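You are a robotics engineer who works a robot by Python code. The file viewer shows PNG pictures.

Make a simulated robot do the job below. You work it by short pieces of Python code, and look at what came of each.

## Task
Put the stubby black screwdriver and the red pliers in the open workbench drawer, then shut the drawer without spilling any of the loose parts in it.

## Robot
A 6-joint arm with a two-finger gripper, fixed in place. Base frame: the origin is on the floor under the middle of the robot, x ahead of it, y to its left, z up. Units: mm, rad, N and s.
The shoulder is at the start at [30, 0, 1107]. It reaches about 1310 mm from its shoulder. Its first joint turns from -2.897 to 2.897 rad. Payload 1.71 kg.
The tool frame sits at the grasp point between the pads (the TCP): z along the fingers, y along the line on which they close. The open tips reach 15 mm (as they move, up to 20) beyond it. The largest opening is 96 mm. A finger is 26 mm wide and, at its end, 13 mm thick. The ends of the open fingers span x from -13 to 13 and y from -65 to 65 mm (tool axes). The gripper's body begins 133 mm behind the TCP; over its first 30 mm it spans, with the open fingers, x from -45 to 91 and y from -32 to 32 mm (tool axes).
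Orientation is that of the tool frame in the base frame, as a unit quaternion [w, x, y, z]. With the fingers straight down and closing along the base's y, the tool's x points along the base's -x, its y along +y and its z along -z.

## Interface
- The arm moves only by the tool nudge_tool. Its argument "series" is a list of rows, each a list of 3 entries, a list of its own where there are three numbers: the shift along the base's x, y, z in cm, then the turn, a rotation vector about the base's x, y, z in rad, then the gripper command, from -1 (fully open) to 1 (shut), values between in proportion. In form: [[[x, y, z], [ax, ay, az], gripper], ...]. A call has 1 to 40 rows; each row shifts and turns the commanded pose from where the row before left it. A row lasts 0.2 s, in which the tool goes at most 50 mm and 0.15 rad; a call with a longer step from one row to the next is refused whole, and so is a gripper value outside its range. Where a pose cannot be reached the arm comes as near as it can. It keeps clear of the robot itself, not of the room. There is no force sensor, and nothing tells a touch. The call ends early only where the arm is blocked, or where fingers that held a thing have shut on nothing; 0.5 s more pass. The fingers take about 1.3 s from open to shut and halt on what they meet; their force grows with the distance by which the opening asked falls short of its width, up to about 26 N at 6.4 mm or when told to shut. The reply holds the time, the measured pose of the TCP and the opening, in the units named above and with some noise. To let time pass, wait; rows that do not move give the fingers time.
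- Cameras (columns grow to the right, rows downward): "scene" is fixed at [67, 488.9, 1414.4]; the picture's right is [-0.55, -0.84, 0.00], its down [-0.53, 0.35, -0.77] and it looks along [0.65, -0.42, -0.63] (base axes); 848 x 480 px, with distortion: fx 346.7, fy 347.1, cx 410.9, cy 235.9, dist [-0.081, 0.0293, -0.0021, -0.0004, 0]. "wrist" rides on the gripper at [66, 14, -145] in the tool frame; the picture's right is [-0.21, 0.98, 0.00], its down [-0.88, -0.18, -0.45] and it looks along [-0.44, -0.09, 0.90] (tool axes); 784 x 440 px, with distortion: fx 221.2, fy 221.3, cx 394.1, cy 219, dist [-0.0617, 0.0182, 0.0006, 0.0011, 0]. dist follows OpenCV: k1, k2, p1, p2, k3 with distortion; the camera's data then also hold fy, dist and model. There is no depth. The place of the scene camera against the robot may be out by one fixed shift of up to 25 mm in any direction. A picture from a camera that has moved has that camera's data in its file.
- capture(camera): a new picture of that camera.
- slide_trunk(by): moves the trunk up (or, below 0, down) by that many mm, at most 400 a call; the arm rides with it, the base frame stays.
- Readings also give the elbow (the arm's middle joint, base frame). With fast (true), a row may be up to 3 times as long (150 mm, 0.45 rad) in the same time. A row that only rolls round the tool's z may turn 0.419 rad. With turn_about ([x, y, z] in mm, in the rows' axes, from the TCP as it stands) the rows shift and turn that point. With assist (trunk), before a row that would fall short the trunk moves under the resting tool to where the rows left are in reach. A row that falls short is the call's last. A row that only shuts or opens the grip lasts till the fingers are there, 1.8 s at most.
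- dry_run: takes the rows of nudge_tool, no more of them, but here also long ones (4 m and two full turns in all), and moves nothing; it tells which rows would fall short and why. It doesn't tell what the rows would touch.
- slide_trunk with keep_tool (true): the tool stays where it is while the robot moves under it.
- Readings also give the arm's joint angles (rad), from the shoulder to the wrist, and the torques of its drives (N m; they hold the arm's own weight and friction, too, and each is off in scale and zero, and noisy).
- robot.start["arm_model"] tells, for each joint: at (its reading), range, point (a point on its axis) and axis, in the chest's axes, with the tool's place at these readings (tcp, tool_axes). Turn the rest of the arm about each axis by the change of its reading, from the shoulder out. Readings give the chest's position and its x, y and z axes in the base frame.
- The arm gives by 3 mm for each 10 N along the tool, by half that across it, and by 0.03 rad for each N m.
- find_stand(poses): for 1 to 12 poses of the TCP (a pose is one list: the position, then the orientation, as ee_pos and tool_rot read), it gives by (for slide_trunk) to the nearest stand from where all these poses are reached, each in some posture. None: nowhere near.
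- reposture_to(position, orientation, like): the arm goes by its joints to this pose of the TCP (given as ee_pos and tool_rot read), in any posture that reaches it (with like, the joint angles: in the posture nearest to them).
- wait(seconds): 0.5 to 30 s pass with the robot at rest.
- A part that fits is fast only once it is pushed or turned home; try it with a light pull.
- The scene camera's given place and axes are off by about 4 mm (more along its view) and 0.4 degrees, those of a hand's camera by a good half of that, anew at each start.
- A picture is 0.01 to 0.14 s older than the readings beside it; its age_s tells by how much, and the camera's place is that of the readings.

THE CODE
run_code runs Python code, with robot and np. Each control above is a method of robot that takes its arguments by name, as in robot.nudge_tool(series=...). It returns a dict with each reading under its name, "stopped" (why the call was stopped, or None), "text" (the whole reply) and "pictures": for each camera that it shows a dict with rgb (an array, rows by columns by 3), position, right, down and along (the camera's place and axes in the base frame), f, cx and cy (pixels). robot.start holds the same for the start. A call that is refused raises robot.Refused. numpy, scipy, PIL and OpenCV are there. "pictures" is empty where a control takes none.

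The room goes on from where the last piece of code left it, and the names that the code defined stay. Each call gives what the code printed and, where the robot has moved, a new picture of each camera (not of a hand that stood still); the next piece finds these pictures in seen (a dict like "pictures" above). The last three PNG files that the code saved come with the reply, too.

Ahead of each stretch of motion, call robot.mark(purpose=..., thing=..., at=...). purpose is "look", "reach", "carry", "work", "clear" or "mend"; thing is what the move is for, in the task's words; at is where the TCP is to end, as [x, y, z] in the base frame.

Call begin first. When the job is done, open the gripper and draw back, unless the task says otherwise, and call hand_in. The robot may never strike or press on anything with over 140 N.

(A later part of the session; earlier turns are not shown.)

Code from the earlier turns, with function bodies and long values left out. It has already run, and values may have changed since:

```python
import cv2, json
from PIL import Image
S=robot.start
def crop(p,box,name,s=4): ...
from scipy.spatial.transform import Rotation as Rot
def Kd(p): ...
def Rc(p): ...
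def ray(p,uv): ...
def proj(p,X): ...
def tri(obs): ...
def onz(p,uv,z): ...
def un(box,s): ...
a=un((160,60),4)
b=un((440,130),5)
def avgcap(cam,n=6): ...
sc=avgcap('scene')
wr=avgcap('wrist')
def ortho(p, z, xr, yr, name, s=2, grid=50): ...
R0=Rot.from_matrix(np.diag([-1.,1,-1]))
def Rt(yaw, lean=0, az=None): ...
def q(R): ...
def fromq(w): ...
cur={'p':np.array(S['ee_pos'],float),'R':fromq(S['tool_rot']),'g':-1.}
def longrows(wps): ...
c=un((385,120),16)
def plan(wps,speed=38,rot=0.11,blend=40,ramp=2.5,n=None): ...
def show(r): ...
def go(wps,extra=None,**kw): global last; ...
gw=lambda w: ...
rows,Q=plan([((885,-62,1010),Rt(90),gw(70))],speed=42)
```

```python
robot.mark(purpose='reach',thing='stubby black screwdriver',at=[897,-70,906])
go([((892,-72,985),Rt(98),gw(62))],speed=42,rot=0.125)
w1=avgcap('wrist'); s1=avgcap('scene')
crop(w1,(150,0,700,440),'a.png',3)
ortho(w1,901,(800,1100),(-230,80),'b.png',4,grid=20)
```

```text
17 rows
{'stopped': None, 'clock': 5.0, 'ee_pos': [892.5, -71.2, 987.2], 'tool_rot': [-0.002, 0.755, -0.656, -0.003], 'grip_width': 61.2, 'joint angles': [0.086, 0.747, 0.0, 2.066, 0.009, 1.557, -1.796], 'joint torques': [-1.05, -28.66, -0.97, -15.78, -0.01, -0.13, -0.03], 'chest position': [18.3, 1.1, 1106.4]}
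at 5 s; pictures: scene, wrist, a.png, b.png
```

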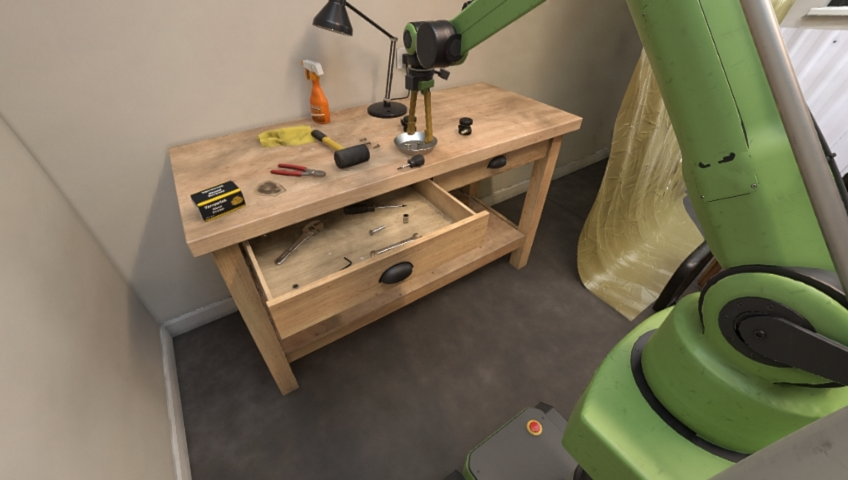

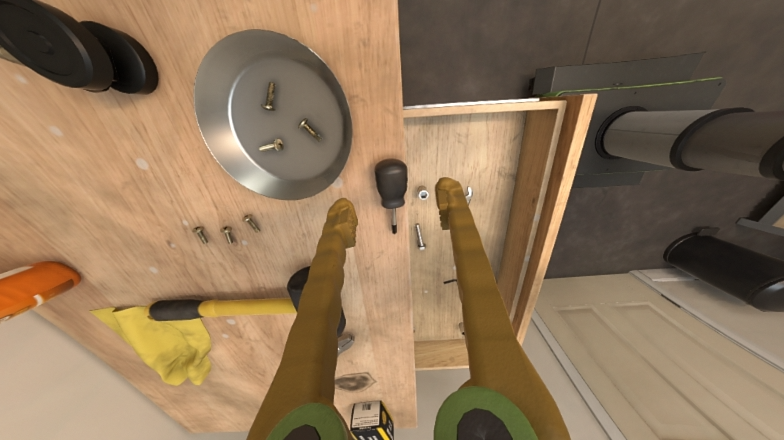

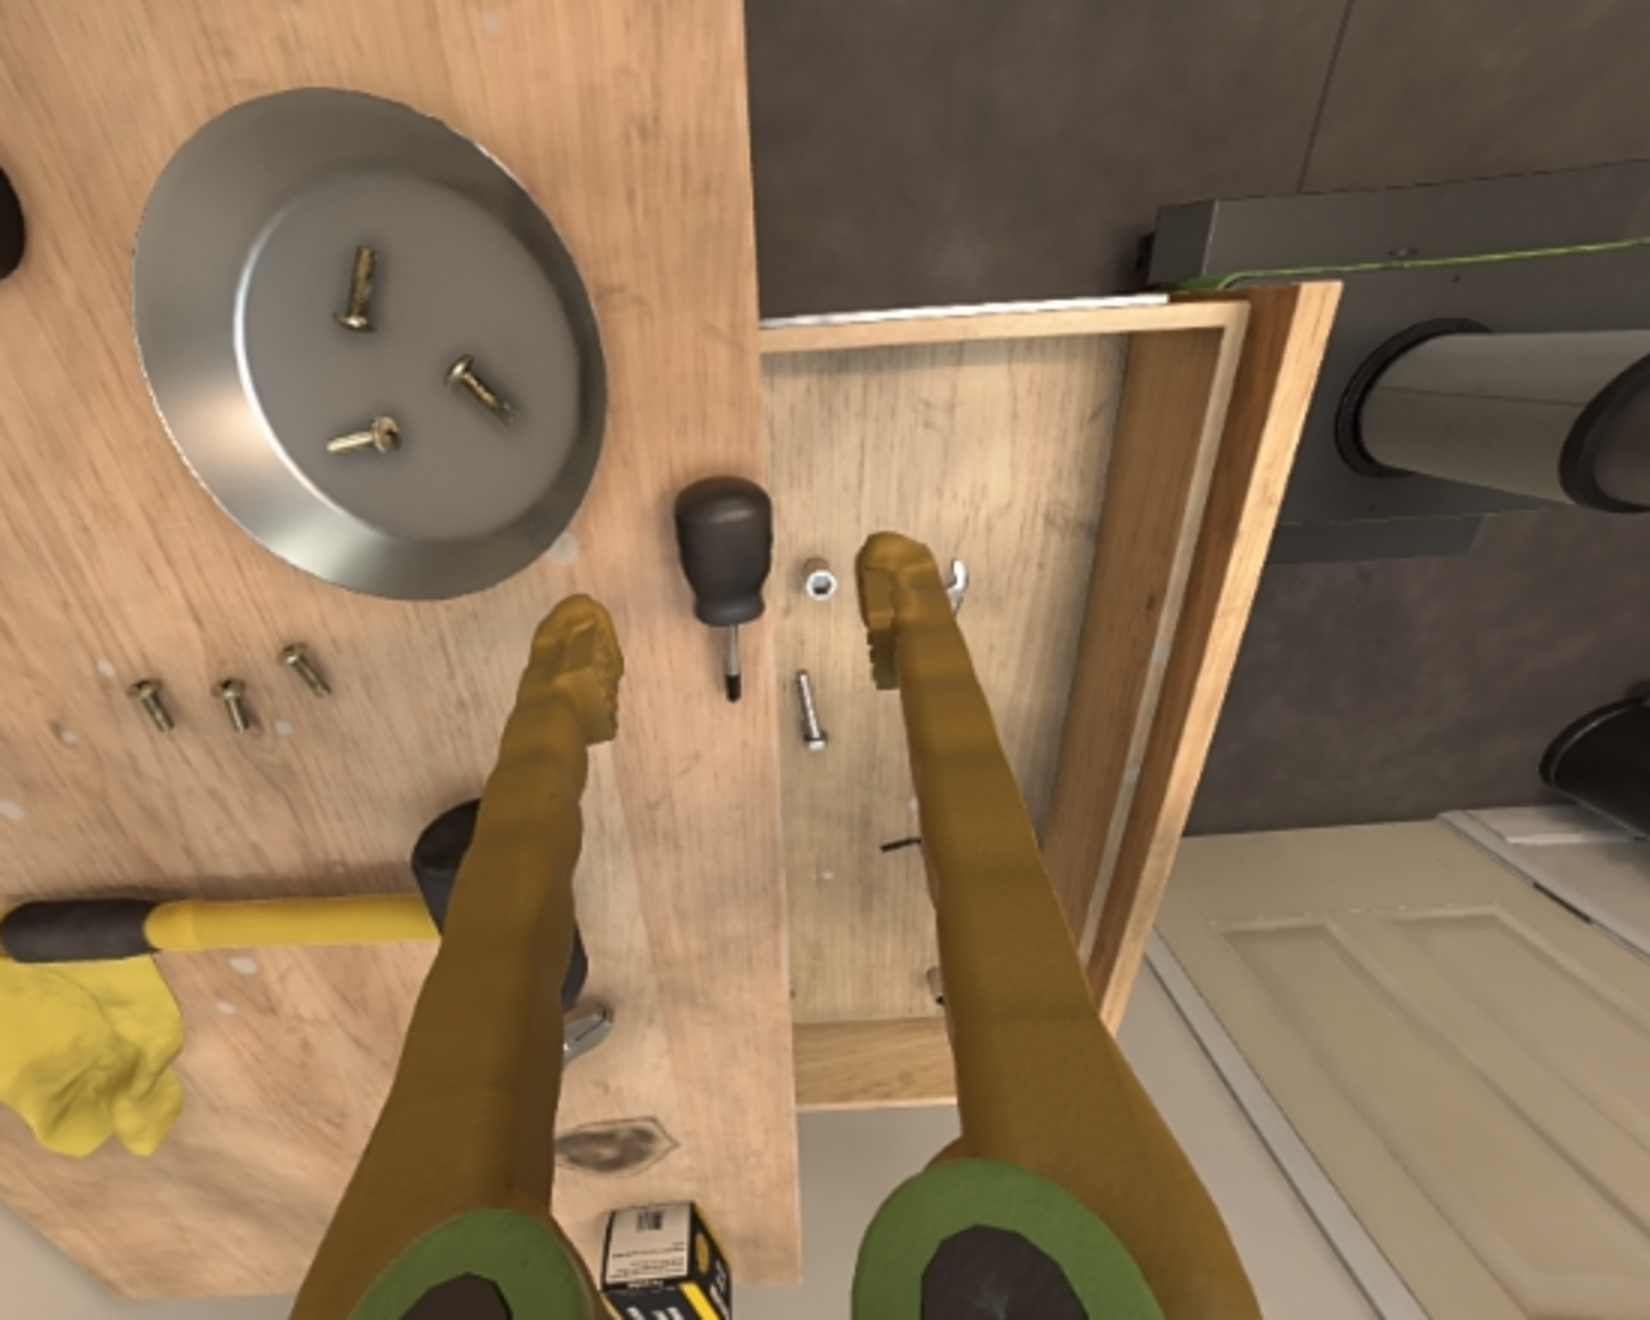

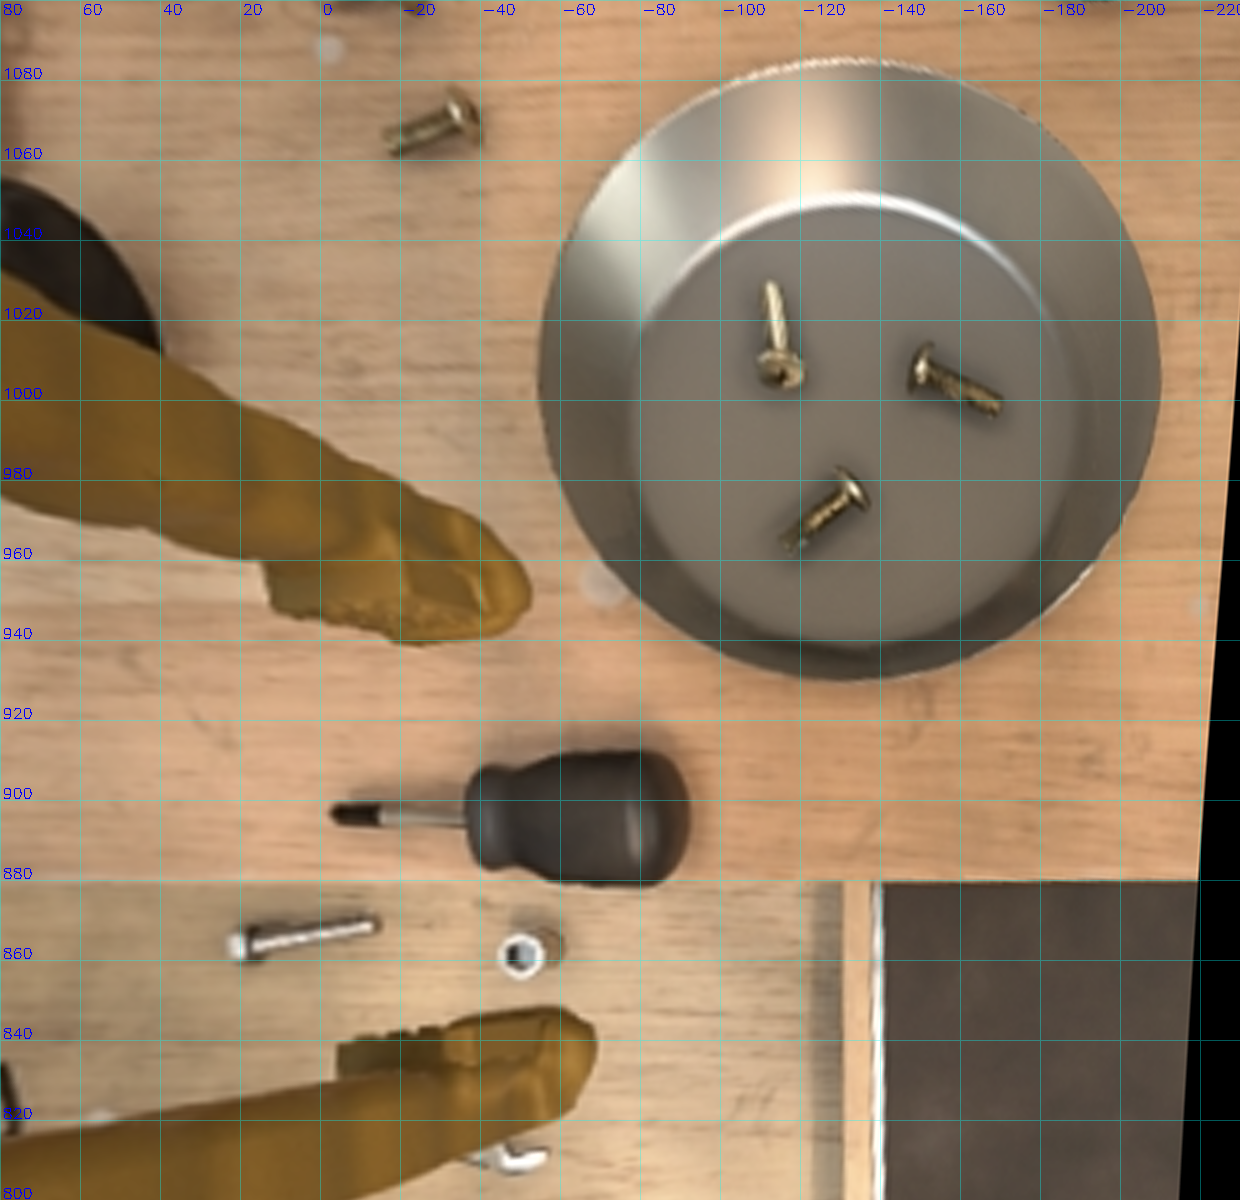

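```python
d=un((150,0),3); e=un((260,140),12)
F={'sd tip':((951,435),(473,793),(733,701)),'socket top':((984,621),(367,573),(820,584)),'hex end':((738,791),(727,420),(882,849)),'bolt head':((845,690),(543,528),(815,742)),
'spot dr':((680,773),(755,470),(827,875)),'spot1':((610,356),(672,1064),(242,964)),'spot2':((560,355),(720,1080),(226,1008)),'FL':((108,731),(1720,574),(802,1283)),
'plier tip':((661,457),(805,843),(610,1013)),'drFR':((1316,612),None,(1342,282)),'drFRin':((1301,602),None,(1303,283))}
for k,(u,v,w) in F.items():
    print(k,'sc+w1',*tri([(sc,a(*u)),(w1,d(*w))]),*(['w0+w1',*tri([(wr,b(*v)),(w1,d(*w))])] if v else []))
print('spot dish',tri([(sc,c(325,607)),(w1,d(562,548))]))
print('shaft root',tri([(sc,c(405,708)),(w1,d(732,622))]))
print('screw',tri([(sc,e(1420,68)),(w1,d(291,655))]))
def overlay(p,box,s,pts,name):
    im=np.array(Image.fromarray(p['rgb']).crop(box).resize(((box[2]-box[0])*s,(box[3]-box[1])*s),Image.BICUBIC))
    for uv in proj(p,pts): cv2.circle(im,(int((uv[0]-box[0]+.5)*s),int((uv[1]-box[1]+.5)*s)),3,(0,255,255),-1)
    Image.fromarray(im).save(name)
def tp(r,L): return np.array(r['ee_pos'])+fromq(r['tool_rot']).apply(L)
h=last['grip_width']/2
L=[[0,s_*h,z] for s_ in(-1,1) for z in (0,17)]+[[0,0,0],[0,0,-133]]
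overlay(s1,(385,60,465,180),10,tp(last,L),'a.png')
overlay(w1,(300,140,500,280),6,tp(last,L[:5]),'b.png')
ortho(w1,728,(600,900),(-160,520),'c.png',2.4)
```

```text
sd tip sc+w1 [ 8.965e+02 -6.000e-01  8.960e+02] [0.8, 0.8] w0+w1 [897.2   6.8 888.7] [2.0, 2.0]
socket top sc+w1 [843.5   4.9 752.6] [1.2, 1.2] w0+w1 [843.2  11.  747.7] [3.2, 3.2]
hex end sc+w1 [793.  247.7 725.7] [0.9, 0.9] w0+w1 [792.2 250.5 725.4] [2.6, 2.6]
bolt head sc+w1 [846.2 132.  734.7] [0.8, 0.8] w0+w1 [846.2 137.2 730.5] [1.3, 1.3]
spot dr sc+w1 [837.1 275.1 723.4] [0.8, 0.8] w0+w1 [836.5 278.9 722.1] [2.4, 2.4]
spot1 sc+w1 [1193.5  165.5  885.7] [3.3, 3.3] w0+w1 [1202.2  175.4  876.1] [1.6, 1.6]
spot2 sc+w1 [1219.2  202.2  886.7] [3.0, 3.0] w0+w1 [1227.1  211.4  878. ] [0.9, 0.9]
FL sc+w1 [878.9 604.6 883.4] [3.4, 3.4] w0+w1 [877.5 598.4 883. ] [0.6, 0.6]
plier tip sc+w1 [981.6 201.3 896.2] [3.0, 3.0] w0+w1 [981.6 206.  890.9] [0.8, 0.8]
drFR sc+w1 [ 631.9 -145.6  828.1] [3.2, 3.2]
drFRin sc+w1 [ 648.  -145.9  827.4] [3.1, 3.1]
spot dish (array([957.7, -67.3, 888.8]), [0.1, 0.1])
shaft root (array([892.5, -41.1, 902.9]), [3.4, 3.4])
screw (array([1077.2,  -32.2,  894.8]), [0.6, 0.6])
at 5 s; pictures: a.png, b.png, c.png
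```

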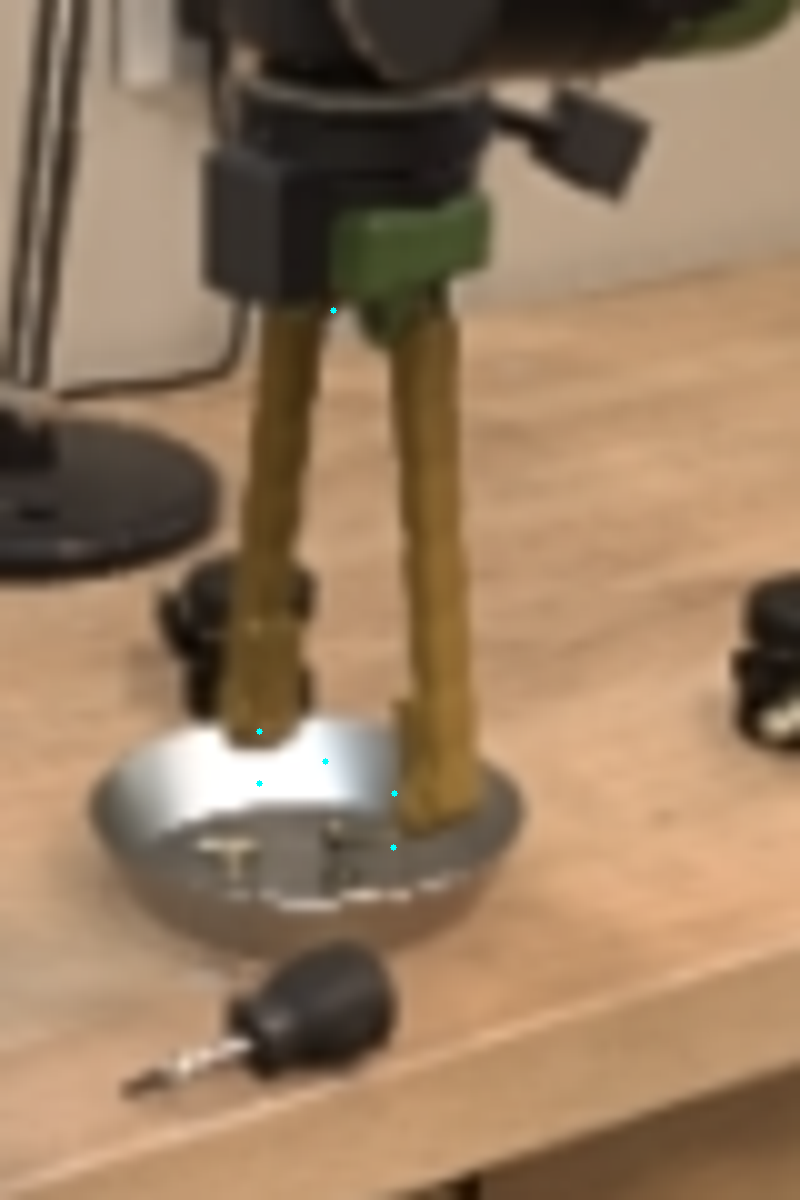

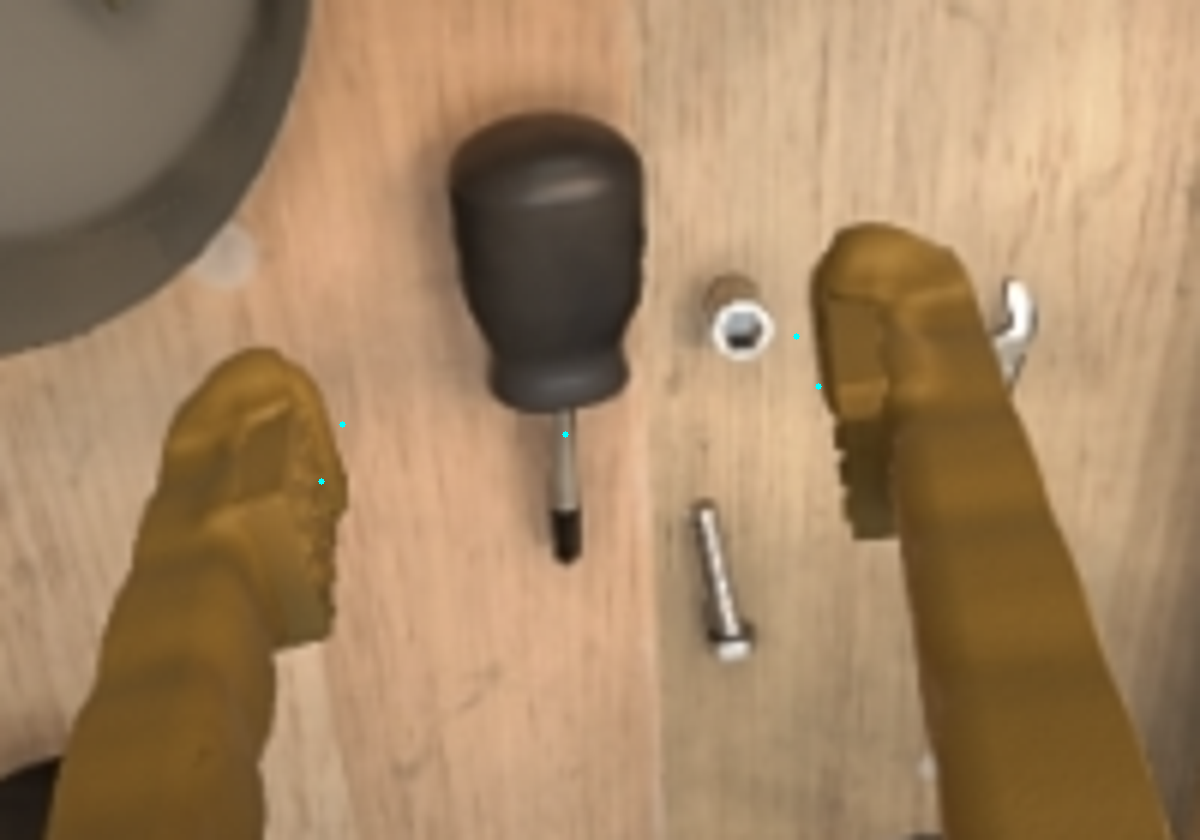

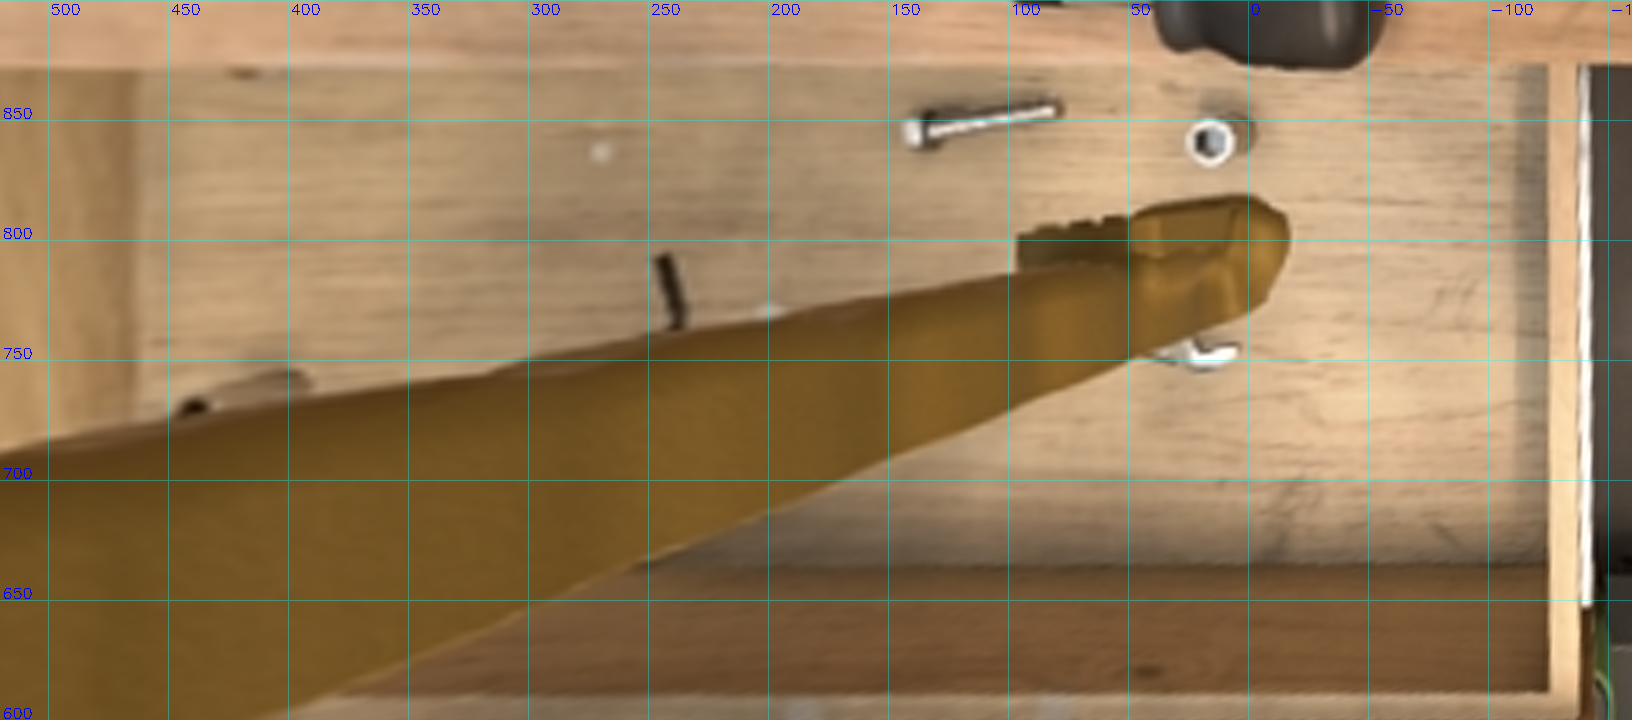

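```python
robot.mark(purpose='reach',thing='stubby black screwdriver',at=[895,-66,904])
go([((895,-66.5,945),Rt(89.5),gw(53),22),((895,-66.5,903),Rt(89.5),gw(53),14)],ramp=2)
w2=avgcap('wrist'); s2=avgcap('scene'); r2=last
crop(w2,(200,60,600,360),'a.png',4)
ortho(w2,896,(820,1000),(-160,40),'b.png',5,grid=20)
crop(s2,(385,110,455,180),'c.png',12)
```

```text
7 rows
{'stopped': None, 'clock': 6.8, 'ee_pos': [893.1, -65.4, 904.9], 'tool_rot': [0.001, -0.706, 0.709, 0.001], 'grip_width': 53.7, 'joint angles': [0.079, 0.843, 0.0, 2.19, 0.005, 1.555, -1.644], 'joint torques': [0.2, -29.53, -0.86, -15.45, -0.15, 0.01, -0.12], 'chest position': [18.4, 1.1, 1106.4]}
at 7 s; pictures: scene, wrist, a.png, b.png, c.png
```

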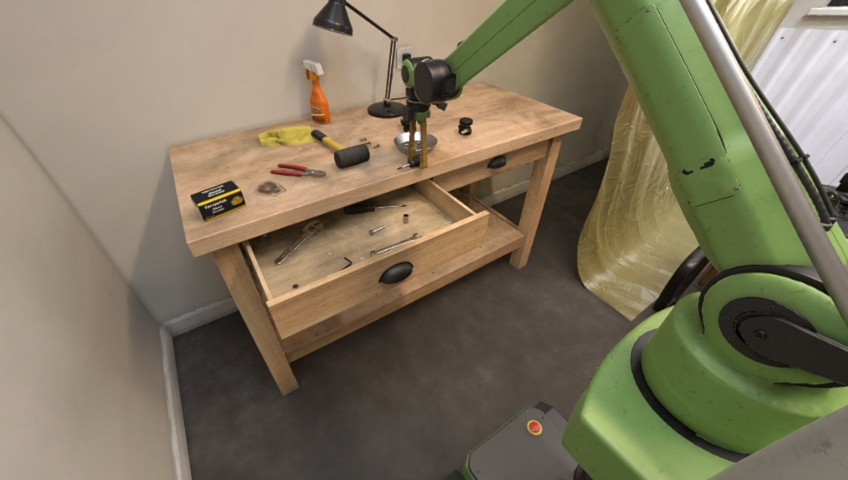

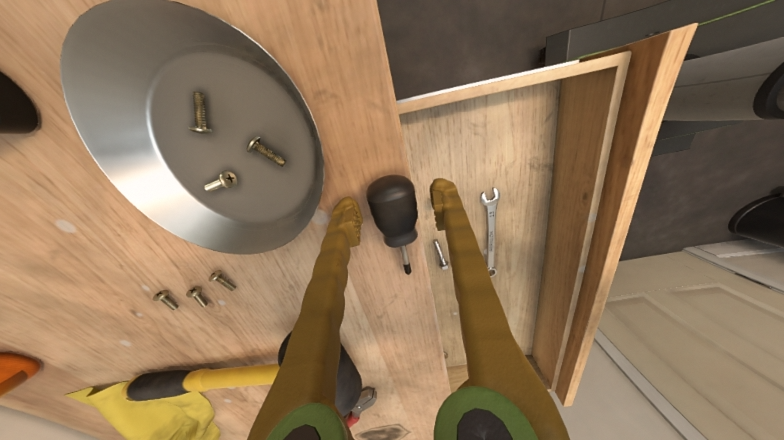

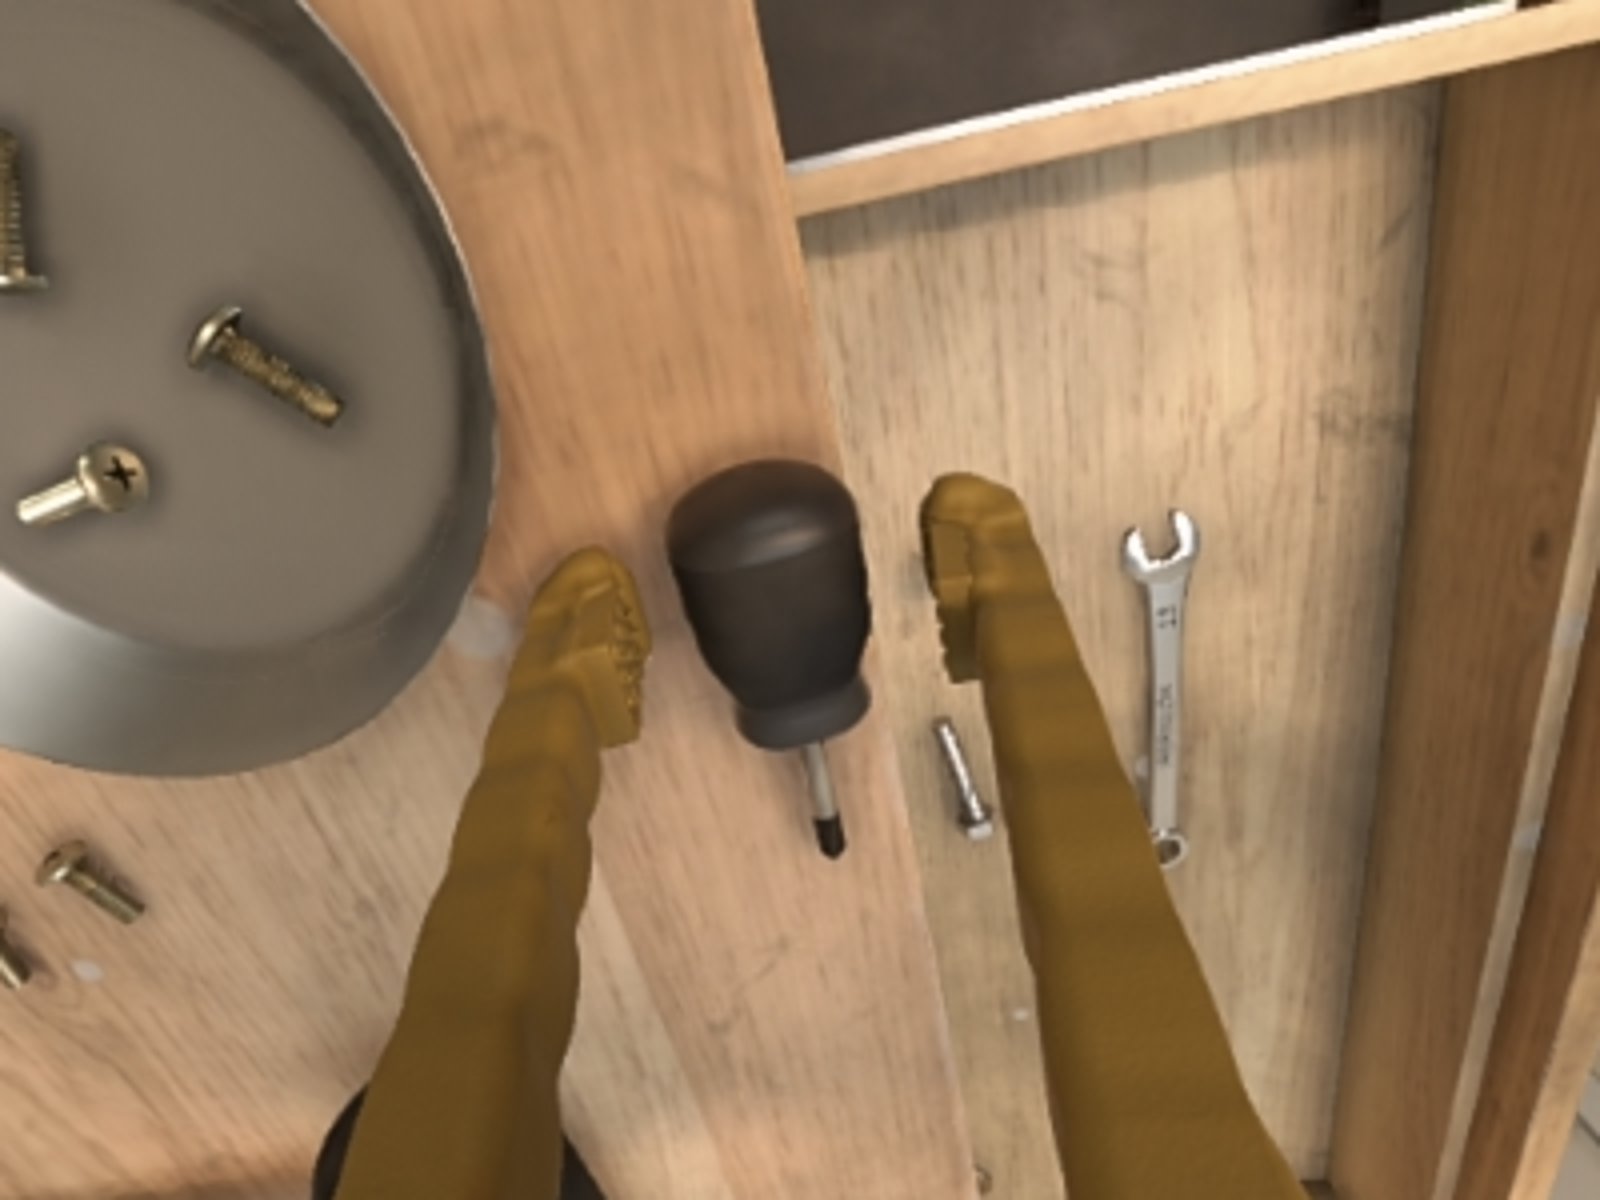

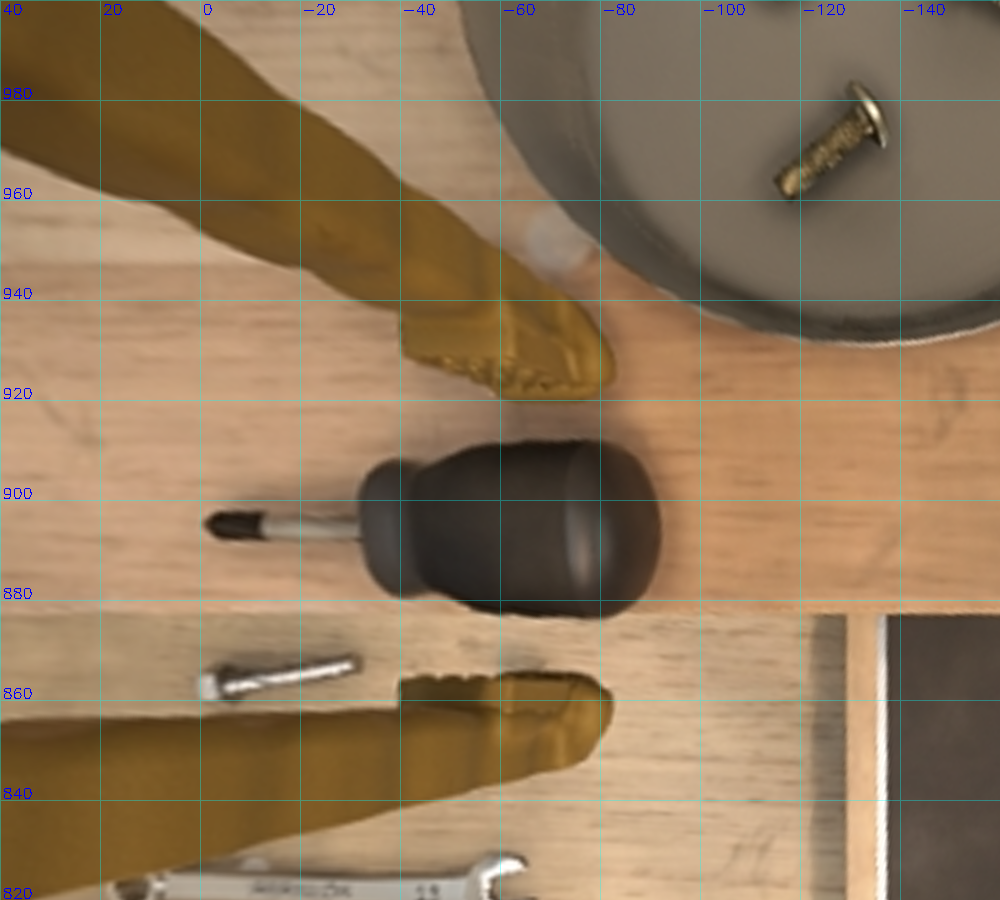

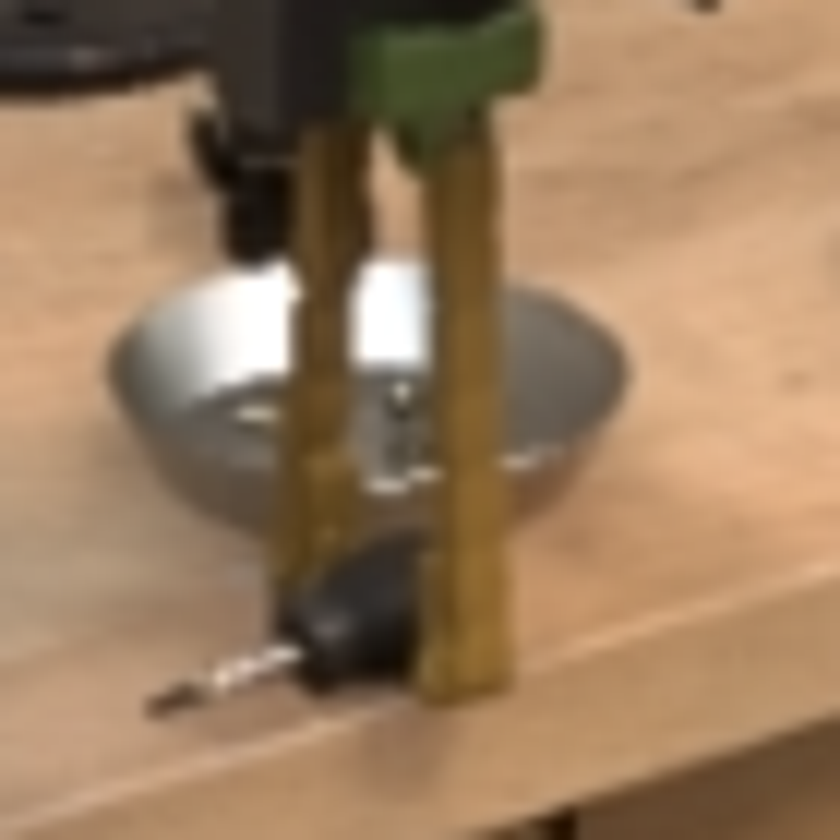

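```python
def patch(p,z,xr,yr,s=1):
    xs=np.arange(xr[1],xr[0],-1/s); ys=np.arange(yr[1],yr[0],-1/s)
    X,Y=np.meshgrid(xs,ys,indexing='ij')
    uv=proj(p,np.stack([X,Y,np.full_like(X,z)],-1).reshape(-1,3)).reshape(*X.shape,2).astype('f4')
    g=cv2.remap(cv2.cvtColor(p['rgb'],cv2.COLOR_RGB2GRAY),uv[...,0],uv[...,1],cv2.INTER_CUBIC).astype('f4')
    return cv2.GaussianBlur(g,(0,0),1)-cv2.GaussianBlur(g,(0,0),6)
def sweep(p1,p2,zs,xr,yr,m=6):
    out=[]
    for z in zs:
        A=patch(p1,z,(xr[0]-m,xr[1]+m),(yr[0]-m,yr[1]+m));B=patch(p2,z,xr,yr)
        r=cv2.matchTemplate(A,B,cv2.TM_CCOEFF_NORMED); out.append((z,round(float(r[m,m]),2),round(float(r.max()),2),tuple(int(k)-m for k in np.unravel_index(r.argmax(),r.shape))))
    return out
f=un((200,60),4)
for k,(u,v) in {'sdtip':(d(733,701),f(833,858)),'spot':(d(283,728),f(88,970)),'spotdish':(d(562,548),f(483,627)),'bolt':(d(815,742),f(978,826)),'spot dr':(d(827,875),f(1020,1015)),'spotL':((141.5,164),(65,226)),'spot3':((153,270),(124.5,342.5)),'drFR':(d(1342,282),(697.5,23))}.items():
    print(k,tri([(w1,u),(w2,v)]))
print(w1['position'],w2['position'])
ortho(w2,722,(600,900),(-160,520),'c.png',2.4)
A=ortho(w1,880,(860,1300),(-260,200),None,2);B=ortho(w2,880,(860,1300),(-260,200),None,2)
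Image.fromarray(np.hstack([A,B])).save('a.png')
```

```text
sdtip (array([896.6,   3.6, 890.5]), [0.6, 0.6])
spot (array([1106.9,   10.8,  879.3]), [0.1, 0.1])
spotdish (array([962.8, -61.9, 871.1]), [0.1, 0.1])
bolt (array([846.4, 130.4, 738.2]), [0.6, 0.6])
spot dr (array([836.8, 270.4, 727.2]), [0.4, 0.4])
spotL (array([1190.5, -106.1,  880.7]), [0.8, 0.8])
spot3 (array([1268.7,   48.4,  881.5]), [1.0, 1.0])
drFR (array([ 640.4, -142.4,  835.3]), [0.5, 0.5])
[ 888.  -138.4 1132.1] [ 879.5 -132.3 1049.2]
at 7 s; pictures: c.png, a.png
```

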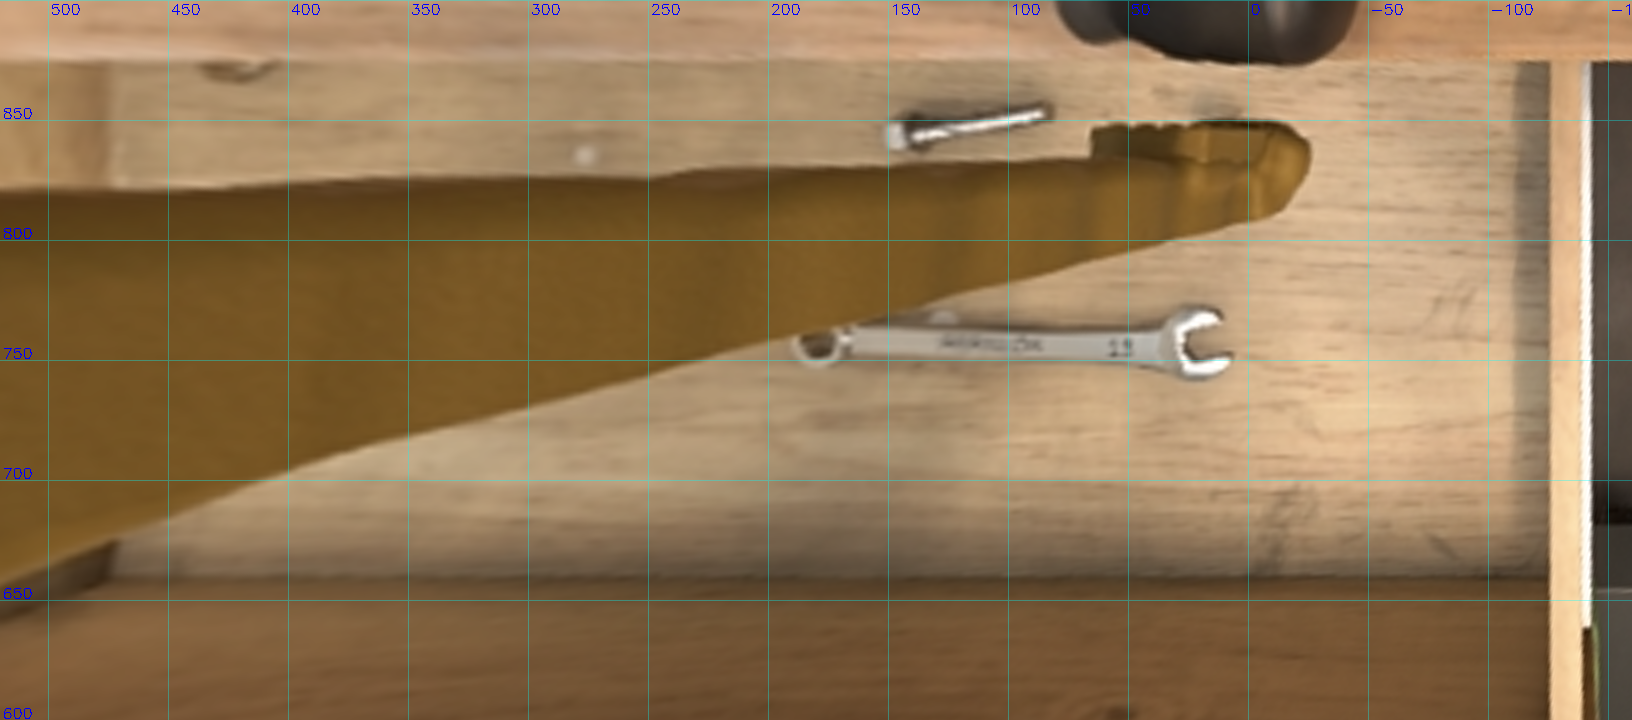

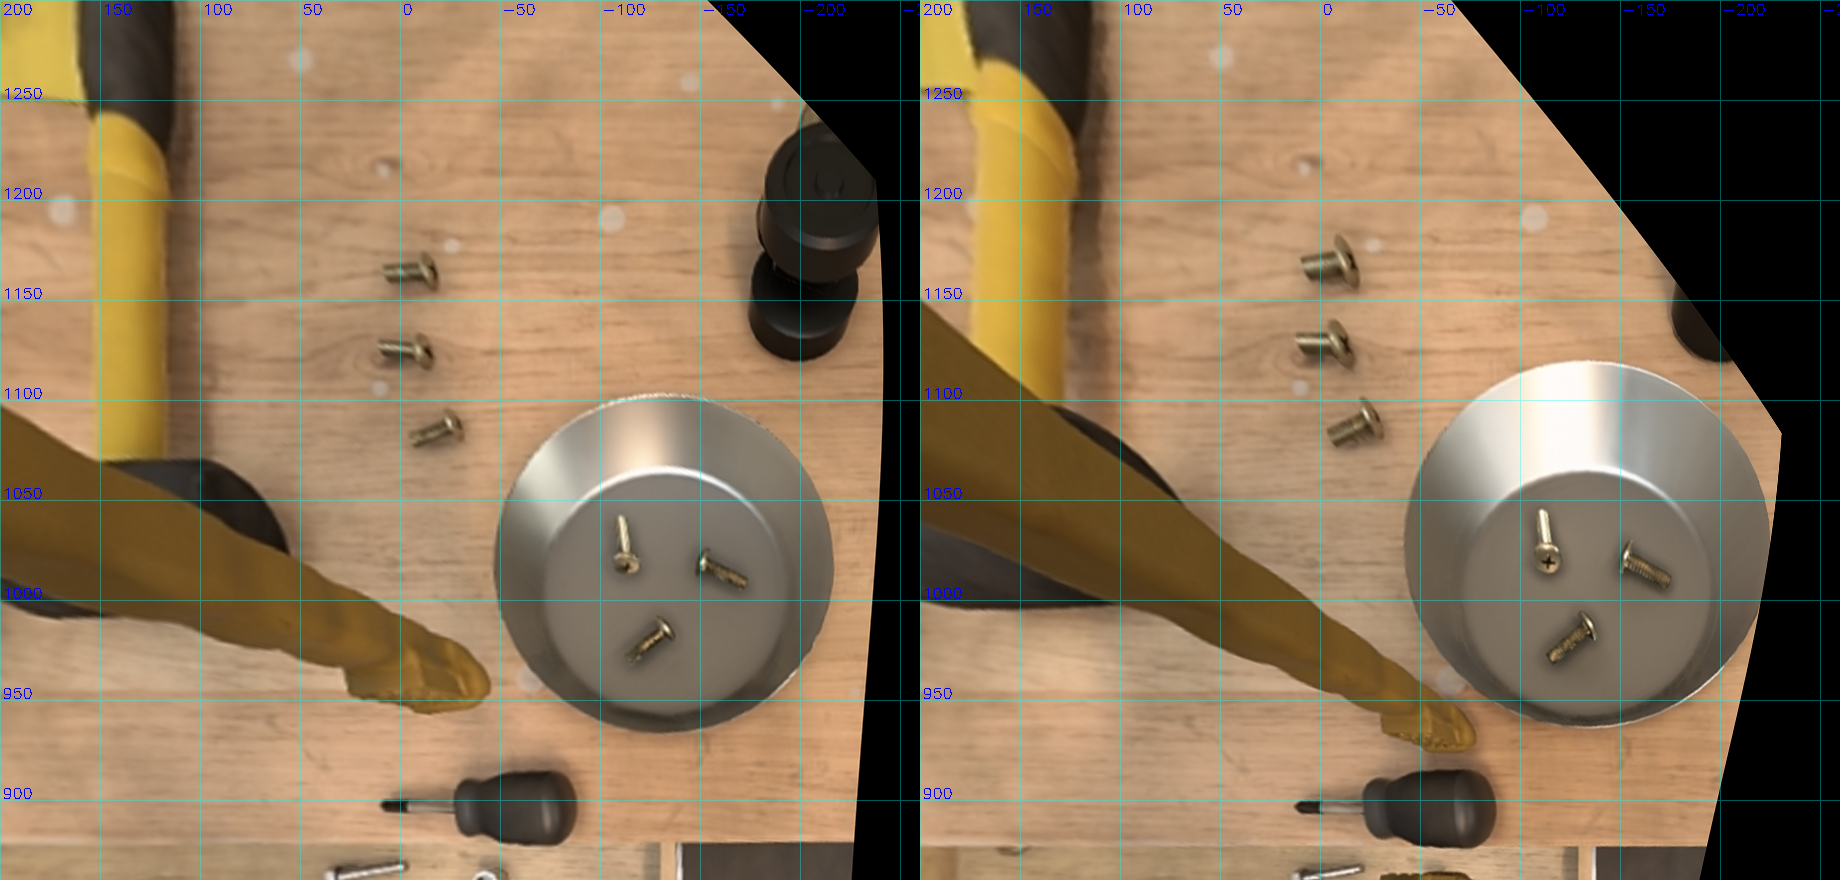

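```python
def grip(g):
    global last
    last=robot.nudge_tool(series=[[[0,0,0],[0,0,0],g]]); cur['g']=g; show(last)
grip(1.0)
w3=avgcap('wrist',3); r3=last
crop(w3,(280,120,520,320),'a.png',4)
```

```text
{'stopped': None, 'clock': 7.8, 'ee_pos': [892.9, -65.7, 905.7], 'tool_rot': [0.0, -0.705, 0.709, 0.003], 'grip_width': 35.1, 'joint angles': [0.079, 0.843, 0.0, 2.189, 0.005, 1.559, -1.644], 'joint torques': [0.99, -29.14, -1.13, -14.64, -0.35, -0.12, -0.17], 'chest position': [18.2, 1.2, 1106.4]}
at 8 s; pictures: scene, wrist, a.png
```

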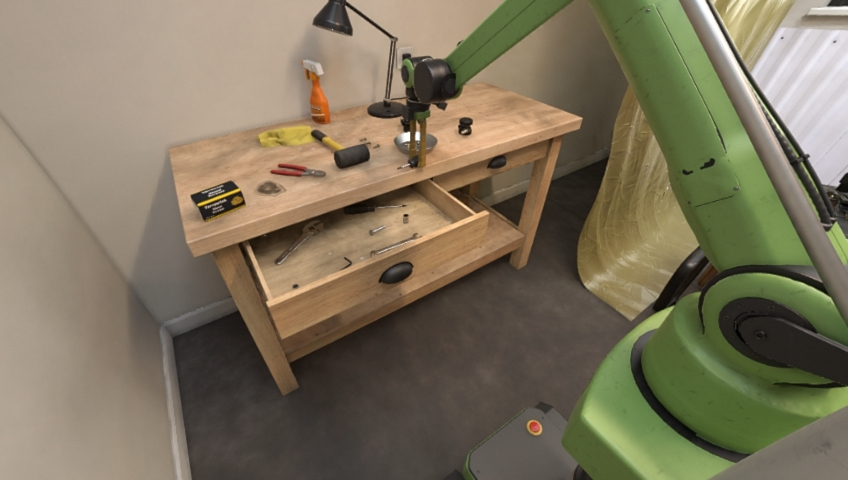

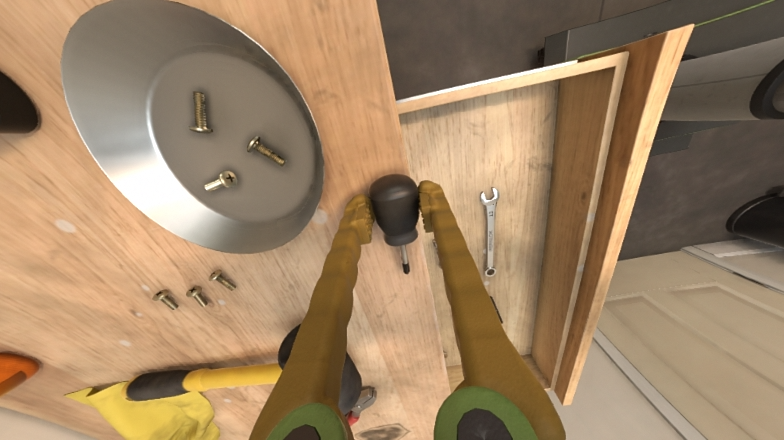

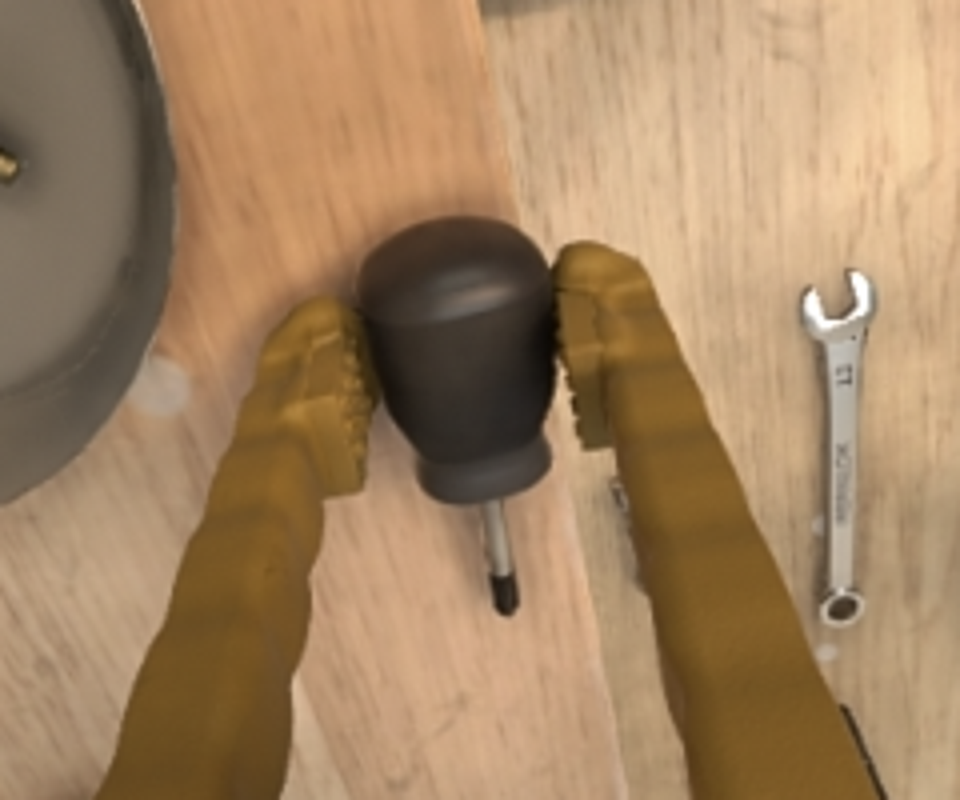

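```python
robot.mark(purpose='carry',thing='stubby black screwdriver',at=[748,-58,750])
go([((890,-66,945),Rt(89.5),1,20),((780,-60,935),Rt(48),1,35),((748,-58,790),Rt(0),1,30)],rot=0.14,ramp=2)
w4=avgcap('wrist'); r4=last
crop(w4,(150,0,700,440),'a.png',3)
for p1 in (w1,w2):
    print(sweep(p1,w4,range(716,736,2),(735,780),(0,100)))
A=ortho(w2,724,(640,900),(-140,300),None,2);B=ortho(w4,724,(640,900),(-140,300),None,2)
Image.fromarray(np.vstack([A,B])).save('b.png')
```

```text
16 rows
{'stopped': None, 'clock': 11.2, 'ee_pos': [745.9, -57.0, 791.4], 'tool_rot': [0.002, 0.0, 1.0, -0.001], 'grip_width': 34.8, 'joint angles': [0.082, 0.812, 0.0, 2.599, 0.0, 1.55, -0.084], 'joint torques': [-0.2, -26.22, -0.93, -10.34, -0.18, 0.02, -0.14], 'chest position': [18.4, 1.2, 1106.4]}
[(716, 0.0, 0.51, (3, 6)), (718, 0.14, 0.51, (2, 6)), (720, 0.23, 0.5, (0, 6)), (722, 0.21, 0.51, (-1, 6)), (724, 0.09, 0.51, (-2, 6)), (726, -0.06, 0.49, (-4, 6)), (728, -0.16, 0.5, (-5, 6)), (730, -0.17, 0.5, (-6, 6)), (732, -0.1, 0.36, (-6, 6)), (734, -0.01, 0.18, (6, -6))]
[(716, -0.11, 0.64, (6, 5)), (718, -0.04, 0.66, (4, 5)), (720, 0.09, 0.65, (3, 5)), (722, 0.24, 0.66, (1, 6)), (724, 0.32, 0.66, (0, 6)), (726, 0.23, 0.66, (-2, 6)), (728, 0.03, 0.66, (-3, 6)), (730, -0.14, 0.65, (-5, 6)), (732, -0.19, 0.65, (-6, 6)), (734, -0.15, 0.47, (-6, 6))]
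at 11 s; pictures: scene, wrist, a.png, b.png
```

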